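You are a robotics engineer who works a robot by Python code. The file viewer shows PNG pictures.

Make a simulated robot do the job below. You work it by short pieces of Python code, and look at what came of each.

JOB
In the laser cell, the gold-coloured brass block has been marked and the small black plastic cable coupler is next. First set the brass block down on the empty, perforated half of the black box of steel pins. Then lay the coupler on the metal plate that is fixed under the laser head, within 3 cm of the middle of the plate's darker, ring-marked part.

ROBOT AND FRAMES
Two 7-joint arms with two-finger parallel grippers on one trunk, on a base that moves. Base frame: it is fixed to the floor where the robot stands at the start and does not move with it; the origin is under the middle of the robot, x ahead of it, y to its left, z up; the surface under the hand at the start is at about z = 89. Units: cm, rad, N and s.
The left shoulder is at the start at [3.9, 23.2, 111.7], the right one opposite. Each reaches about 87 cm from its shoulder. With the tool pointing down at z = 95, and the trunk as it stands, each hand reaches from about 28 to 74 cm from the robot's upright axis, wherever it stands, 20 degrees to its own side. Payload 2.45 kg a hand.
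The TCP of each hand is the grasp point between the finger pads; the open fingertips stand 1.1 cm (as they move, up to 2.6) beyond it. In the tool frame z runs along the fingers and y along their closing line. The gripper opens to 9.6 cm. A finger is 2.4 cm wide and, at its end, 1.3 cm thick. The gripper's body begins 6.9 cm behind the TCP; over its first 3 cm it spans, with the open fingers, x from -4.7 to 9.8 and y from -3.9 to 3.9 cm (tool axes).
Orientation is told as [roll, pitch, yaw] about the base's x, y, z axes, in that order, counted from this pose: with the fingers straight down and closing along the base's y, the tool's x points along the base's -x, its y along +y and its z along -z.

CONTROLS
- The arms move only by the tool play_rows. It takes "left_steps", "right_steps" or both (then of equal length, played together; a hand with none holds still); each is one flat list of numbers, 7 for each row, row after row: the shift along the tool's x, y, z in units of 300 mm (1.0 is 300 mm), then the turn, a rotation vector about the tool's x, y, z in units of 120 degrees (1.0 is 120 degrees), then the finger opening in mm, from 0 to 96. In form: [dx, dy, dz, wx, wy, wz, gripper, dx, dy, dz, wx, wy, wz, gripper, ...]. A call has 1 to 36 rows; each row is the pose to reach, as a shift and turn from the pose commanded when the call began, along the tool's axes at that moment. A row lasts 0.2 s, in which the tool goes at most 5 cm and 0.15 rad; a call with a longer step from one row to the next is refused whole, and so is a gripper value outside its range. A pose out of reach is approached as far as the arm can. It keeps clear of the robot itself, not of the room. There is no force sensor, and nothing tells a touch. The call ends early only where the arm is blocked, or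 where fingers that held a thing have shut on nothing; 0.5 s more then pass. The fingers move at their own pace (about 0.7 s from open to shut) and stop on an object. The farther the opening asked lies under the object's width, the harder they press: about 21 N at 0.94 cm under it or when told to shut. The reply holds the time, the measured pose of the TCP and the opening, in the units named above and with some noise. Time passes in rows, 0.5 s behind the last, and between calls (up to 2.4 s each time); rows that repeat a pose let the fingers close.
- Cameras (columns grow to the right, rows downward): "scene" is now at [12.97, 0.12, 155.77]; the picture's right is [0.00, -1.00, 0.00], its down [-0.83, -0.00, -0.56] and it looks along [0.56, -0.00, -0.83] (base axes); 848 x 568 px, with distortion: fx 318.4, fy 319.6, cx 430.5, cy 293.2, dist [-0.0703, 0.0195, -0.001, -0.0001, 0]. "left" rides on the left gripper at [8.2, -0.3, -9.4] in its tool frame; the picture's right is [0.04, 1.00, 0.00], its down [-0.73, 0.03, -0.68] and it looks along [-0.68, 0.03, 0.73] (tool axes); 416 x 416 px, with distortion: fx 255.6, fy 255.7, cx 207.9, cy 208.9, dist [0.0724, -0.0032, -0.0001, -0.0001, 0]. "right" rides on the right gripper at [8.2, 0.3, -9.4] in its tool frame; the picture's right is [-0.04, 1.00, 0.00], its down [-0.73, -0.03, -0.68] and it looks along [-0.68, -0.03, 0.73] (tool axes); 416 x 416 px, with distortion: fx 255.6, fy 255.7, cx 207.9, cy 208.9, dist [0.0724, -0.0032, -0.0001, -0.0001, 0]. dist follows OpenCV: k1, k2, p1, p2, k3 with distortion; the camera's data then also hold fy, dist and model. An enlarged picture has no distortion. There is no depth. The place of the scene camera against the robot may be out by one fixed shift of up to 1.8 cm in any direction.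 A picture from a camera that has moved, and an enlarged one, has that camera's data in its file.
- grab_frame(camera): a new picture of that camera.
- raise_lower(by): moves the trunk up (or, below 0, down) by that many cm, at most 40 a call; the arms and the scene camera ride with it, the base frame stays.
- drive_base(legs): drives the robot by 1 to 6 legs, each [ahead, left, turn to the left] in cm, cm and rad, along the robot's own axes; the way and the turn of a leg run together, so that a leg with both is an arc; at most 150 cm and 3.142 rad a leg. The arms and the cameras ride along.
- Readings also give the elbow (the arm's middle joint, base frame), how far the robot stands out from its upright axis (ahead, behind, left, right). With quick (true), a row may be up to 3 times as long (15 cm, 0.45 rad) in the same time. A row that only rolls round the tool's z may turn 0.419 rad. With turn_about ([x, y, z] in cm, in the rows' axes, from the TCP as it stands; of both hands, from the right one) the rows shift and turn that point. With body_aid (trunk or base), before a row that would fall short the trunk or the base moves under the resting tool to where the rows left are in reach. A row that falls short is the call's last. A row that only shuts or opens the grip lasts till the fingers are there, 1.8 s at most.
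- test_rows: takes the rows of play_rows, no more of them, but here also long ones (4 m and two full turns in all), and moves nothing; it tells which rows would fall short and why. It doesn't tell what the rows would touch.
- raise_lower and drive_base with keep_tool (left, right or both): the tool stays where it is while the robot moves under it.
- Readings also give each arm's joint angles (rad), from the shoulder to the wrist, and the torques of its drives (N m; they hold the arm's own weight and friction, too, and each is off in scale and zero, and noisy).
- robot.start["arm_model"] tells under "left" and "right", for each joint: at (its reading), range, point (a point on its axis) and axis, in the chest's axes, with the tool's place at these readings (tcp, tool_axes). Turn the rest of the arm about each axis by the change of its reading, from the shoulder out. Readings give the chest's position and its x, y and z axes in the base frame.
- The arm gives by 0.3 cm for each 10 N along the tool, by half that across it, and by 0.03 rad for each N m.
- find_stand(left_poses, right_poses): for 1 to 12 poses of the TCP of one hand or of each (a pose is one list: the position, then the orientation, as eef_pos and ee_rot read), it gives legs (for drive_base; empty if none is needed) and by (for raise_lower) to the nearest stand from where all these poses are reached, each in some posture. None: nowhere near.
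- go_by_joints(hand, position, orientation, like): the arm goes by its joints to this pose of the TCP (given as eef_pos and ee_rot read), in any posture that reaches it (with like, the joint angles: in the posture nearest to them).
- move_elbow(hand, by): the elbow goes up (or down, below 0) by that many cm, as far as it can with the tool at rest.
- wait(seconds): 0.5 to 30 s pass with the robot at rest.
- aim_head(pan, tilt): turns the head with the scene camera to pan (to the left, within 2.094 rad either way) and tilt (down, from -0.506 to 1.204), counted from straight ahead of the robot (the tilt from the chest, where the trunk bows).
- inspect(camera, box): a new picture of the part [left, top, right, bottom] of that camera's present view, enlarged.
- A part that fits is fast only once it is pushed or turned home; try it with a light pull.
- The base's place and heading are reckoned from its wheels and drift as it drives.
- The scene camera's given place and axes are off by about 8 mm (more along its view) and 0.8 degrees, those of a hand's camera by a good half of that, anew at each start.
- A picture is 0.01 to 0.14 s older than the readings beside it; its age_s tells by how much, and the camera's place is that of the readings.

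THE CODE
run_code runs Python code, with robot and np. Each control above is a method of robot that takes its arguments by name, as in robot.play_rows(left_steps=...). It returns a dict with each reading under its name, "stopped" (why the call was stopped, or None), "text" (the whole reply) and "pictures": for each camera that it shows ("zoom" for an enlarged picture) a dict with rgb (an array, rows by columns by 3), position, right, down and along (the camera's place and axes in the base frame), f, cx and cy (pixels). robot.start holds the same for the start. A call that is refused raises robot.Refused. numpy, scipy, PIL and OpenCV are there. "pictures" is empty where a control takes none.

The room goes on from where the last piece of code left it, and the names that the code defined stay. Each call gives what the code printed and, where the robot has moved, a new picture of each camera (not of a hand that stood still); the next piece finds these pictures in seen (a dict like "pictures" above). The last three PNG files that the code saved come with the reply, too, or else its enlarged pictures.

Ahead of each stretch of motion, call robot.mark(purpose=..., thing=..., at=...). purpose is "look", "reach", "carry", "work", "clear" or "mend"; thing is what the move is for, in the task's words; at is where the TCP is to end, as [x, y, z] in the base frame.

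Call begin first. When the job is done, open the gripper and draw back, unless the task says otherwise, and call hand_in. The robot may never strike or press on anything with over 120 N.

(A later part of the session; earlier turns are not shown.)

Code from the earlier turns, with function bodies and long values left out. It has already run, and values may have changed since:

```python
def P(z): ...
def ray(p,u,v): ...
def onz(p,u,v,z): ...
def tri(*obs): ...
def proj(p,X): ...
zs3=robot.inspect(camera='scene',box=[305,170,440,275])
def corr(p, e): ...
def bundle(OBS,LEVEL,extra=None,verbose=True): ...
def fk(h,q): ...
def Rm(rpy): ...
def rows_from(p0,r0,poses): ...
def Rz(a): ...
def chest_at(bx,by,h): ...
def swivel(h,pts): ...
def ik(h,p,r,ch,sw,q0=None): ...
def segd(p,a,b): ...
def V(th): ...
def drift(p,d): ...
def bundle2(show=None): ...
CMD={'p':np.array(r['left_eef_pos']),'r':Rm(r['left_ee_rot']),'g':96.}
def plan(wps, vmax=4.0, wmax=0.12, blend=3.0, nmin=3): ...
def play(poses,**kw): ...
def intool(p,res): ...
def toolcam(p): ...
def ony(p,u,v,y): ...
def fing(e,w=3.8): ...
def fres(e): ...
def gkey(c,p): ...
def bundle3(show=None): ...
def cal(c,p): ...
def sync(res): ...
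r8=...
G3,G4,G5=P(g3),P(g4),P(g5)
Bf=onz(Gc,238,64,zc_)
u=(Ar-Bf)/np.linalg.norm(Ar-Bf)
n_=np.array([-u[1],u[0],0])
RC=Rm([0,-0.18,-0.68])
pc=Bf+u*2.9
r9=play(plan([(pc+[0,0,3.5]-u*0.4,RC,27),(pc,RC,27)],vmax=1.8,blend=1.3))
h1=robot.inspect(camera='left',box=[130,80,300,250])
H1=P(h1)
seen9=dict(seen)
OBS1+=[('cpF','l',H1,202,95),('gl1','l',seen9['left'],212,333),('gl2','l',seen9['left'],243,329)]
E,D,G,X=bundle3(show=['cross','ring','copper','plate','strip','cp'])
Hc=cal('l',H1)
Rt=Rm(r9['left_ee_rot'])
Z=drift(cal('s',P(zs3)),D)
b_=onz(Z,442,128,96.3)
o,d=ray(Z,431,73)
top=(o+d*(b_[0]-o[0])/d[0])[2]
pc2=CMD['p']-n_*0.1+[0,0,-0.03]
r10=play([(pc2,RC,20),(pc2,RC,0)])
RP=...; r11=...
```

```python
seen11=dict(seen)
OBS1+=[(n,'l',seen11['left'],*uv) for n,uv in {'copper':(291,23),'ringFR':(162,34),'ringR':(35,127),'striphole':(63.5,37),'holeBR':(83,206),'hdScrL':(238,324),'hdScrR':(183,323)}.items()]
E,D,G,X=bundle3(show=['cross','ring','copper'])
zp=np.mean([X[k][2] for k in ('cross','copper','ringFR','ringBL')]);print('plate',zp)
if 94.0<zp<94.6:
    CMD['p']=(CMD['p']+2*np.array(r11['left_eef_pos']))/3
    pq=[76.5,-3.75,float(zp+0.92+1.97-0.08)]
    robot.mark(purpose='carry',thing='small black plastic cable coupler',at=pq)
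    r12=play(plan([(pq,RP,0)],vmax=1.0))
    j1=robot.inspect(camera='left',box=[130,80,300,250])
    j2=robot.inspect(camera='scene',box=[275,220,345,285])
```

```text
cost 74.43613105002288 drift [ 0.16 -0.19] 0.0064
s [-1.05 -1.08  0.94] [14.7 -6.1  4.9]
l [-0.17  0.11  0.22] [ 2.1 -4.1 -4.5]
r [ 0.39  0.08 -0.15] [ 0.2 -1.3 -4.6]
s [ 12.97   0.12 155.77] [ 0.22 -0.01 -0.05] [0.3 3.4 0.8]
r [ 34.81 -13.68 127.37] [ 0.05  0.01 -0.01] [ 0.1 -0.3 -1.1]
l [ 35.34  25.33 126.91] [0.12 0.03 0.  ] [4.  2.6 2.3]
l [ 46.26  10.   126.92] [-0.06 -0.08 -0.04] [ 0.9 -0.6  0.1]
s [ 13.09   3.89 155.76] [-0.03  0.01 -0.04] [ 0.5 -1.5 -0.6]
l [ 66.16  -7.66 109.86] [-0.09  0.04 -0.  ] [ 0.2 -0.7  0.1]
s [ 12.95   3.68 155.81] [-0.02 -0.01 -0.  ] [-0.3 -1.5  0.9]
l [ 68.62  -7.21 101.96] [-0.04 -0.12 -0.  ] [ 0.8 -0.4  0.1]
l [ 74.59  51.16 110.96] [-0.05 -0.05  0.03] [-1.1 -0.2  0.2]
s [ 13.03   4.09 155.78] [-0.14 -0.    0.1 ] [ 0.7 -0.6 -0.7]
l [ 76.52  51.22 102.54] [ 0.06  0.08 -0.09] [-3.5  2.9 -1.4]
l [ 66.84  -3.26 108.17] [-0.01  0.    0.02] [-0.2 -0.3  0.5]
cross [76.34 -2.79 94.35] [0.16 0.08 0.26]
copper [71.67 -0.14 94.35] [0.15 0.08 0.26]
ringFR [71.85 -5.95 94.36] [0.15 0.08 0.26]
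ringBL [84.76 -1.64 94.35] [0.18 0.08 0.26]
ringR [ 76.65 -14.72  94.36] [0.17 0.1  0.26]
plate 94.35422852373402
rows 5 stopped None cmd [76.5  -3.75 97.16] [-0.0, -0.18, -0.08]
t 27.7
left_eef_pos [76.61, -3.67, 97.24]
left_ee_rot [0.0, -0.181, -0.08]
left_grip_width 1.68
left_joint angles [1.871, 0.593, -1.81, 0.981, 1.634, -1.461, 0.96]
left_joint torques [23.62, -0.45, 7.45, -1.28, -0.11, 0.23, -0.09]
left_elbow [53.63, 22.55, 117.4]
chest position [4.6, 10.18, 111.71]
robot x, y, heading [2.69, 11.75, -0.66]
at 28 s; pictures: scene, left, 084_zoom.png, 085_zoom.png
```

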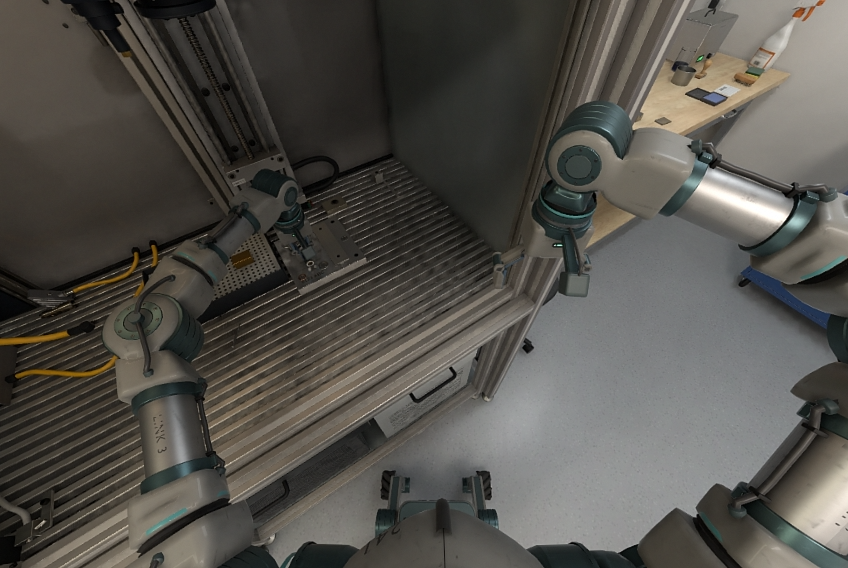

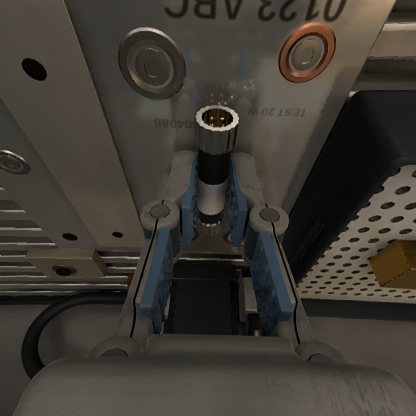

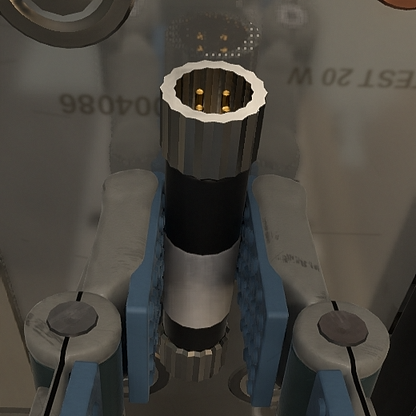

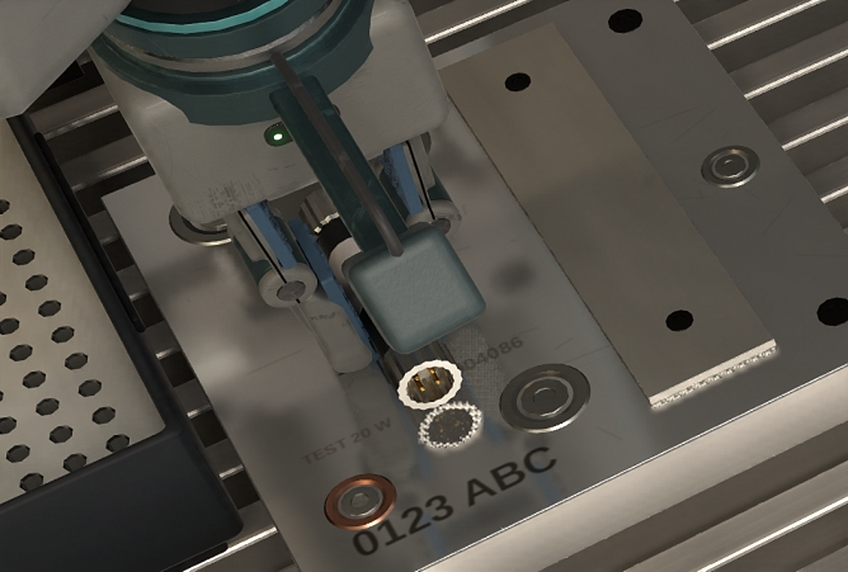

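```python
pq=CMD['p']+[0,0,-0.05]
robot.mark(purpose='clear',thing='small black plastic cable coupler',at=[float(x) for x in pq])
r13=play([(pq,RP,15),(pq,RP,19),(pq,RP,30)])
k1=robot.inspect(camera='left',box=[130,80,300,250])
```

```text
rows 3 stopped None cmd [76.5  -3.75 97.11] [0.0, -0.18, -0.08]
t 28.9
left_eef_pos [76.47, -3.81, 97.23]
left_ee_rot [0.0, -0.178, -0.079]
left_grip_width 2.99
left_joint angles [1.892, 0.588, -1.85, 0.981, 1.667, -1.447, 0.958]
left_joint torques [22.89, -0.92, 7.31, -1.76, -0.11, 0.2, -0.08]
left_elbow [53.53, 22.58, 117.46]
chest position [4.56, 10.29, 111.61]
robot x, y, heading [2.69, 11.75, -0.66]
at 29 s; pictures: scene, left, 089_zoom.png
```

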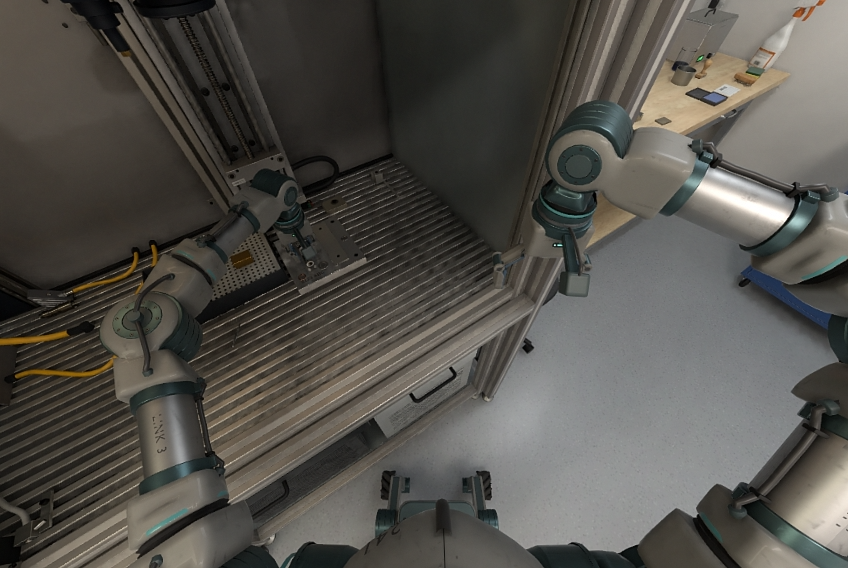

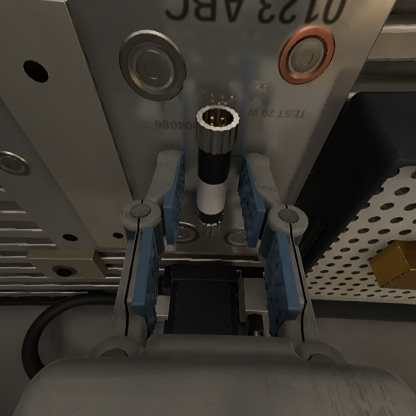

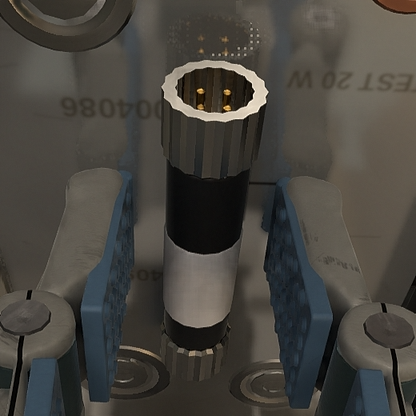

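```python
robot.mark(purpose='clear',thing='small black plastic cable coupler',at=[59,-3,110])
r14=play(plan([([75.6,-3.7,104],RP,50),([59,-3,110],Rm([0,-0.18,-0.15]),96)],vmax=3.6,blend=2.5))
m1=robot.inspect(camera='left',box=[120,60,400,300])
m2=robot.inspect(camera='scene',box=[130,190,390,350])
```

```text
rows 10 stopped None cmd [ 59.  -3. 110.] [-0.0, -0.18, -0.15]
t 31.9
left_eef_pos [58.95, -2.94, 109.95]
left_ee_rot [0.002, -0.188, -0.148]
left_grip_width 9.37
left_joint angles [2.192, 0.73, -1.77, 1.641, 1.785, -1.676, 1.393]
left_joint torques [18.18, -2.41, 8.57, -2.89, -0.15, 0.07, -0.13]
left_elbow [51.52, 29.08, 125.1]
chest position [4.51, 10.36, 111.78]
robot x, y, heading [2.69, 11.75, -0.66]
at 32 s; pictures: scene, left, 093_zoom.png, 094_zoom.png
```

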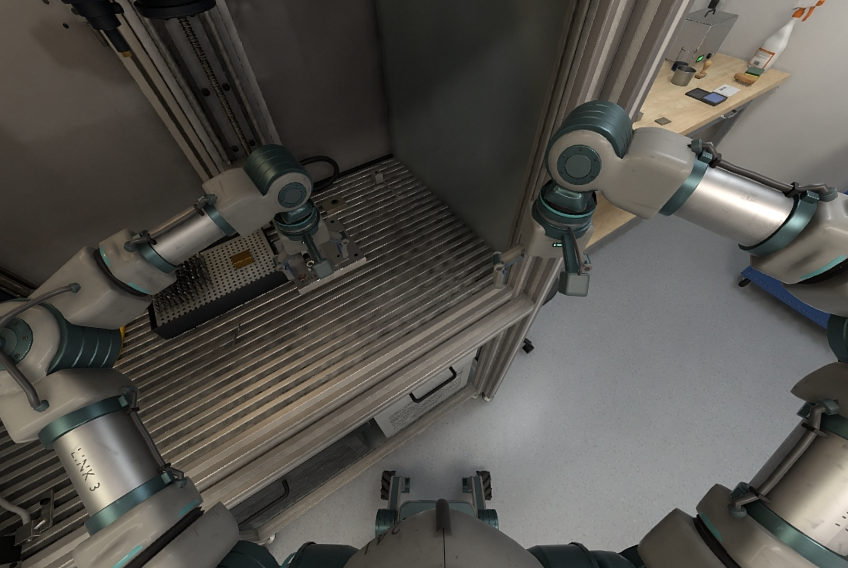

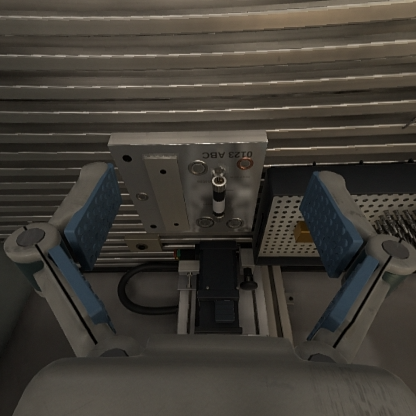

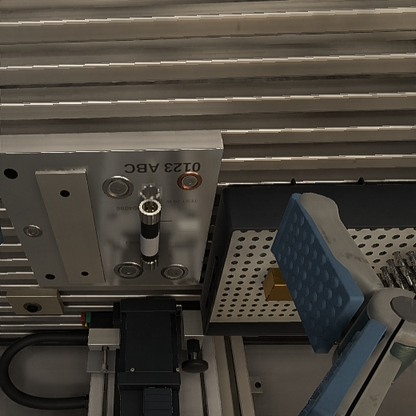

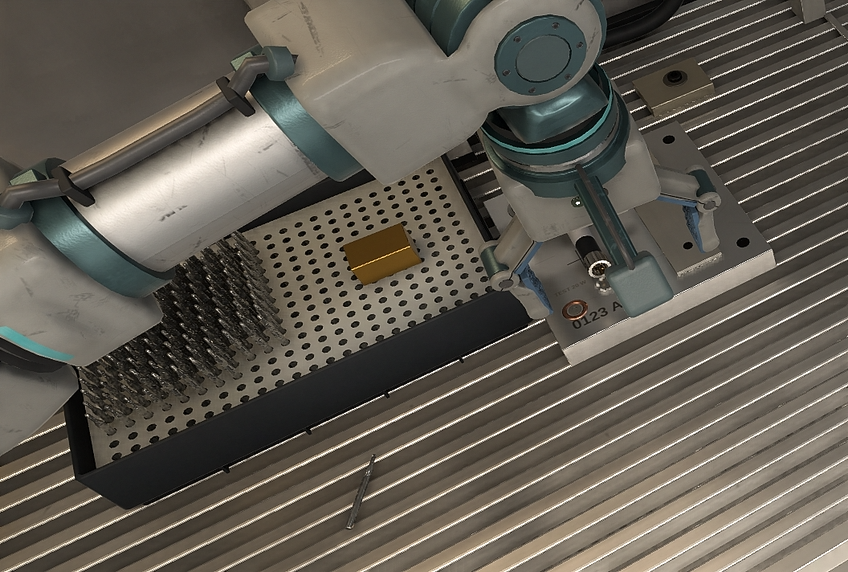

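```python
M=corr(P(m1),E['l'])
rings=np.array([onz(M,*uv,zp) for uv in [(118,187),(189,181),(129,270),(175,272)]]);mid=rings.mean(0)
a=onz(M,150,207,zp+.92);b=onz(M,149,259,zp+.92);c=(a+b)/2
print('rings',rings,'middle',mid,'coupler',a,b,c,'off by',np.linalg.norm((c-mid)[:2]))
```

```text
rings [[71.78 -5.93 94.35]
 [71.68 -0.17 94.35]
 [84.   -6.47 94.35]
 [84.84 -1.59 94.35]] middle [78.08 -3.54 94.35] coupler [73.43 -3.45 95.27] [80.88 -4.1  95.27] [77.15 -3.77 95.27] off by 0.9512058703507675
at 32 s; pictures: none, as the robot has not moved
```

Request:
hand_in()

```text
Handed in.
```

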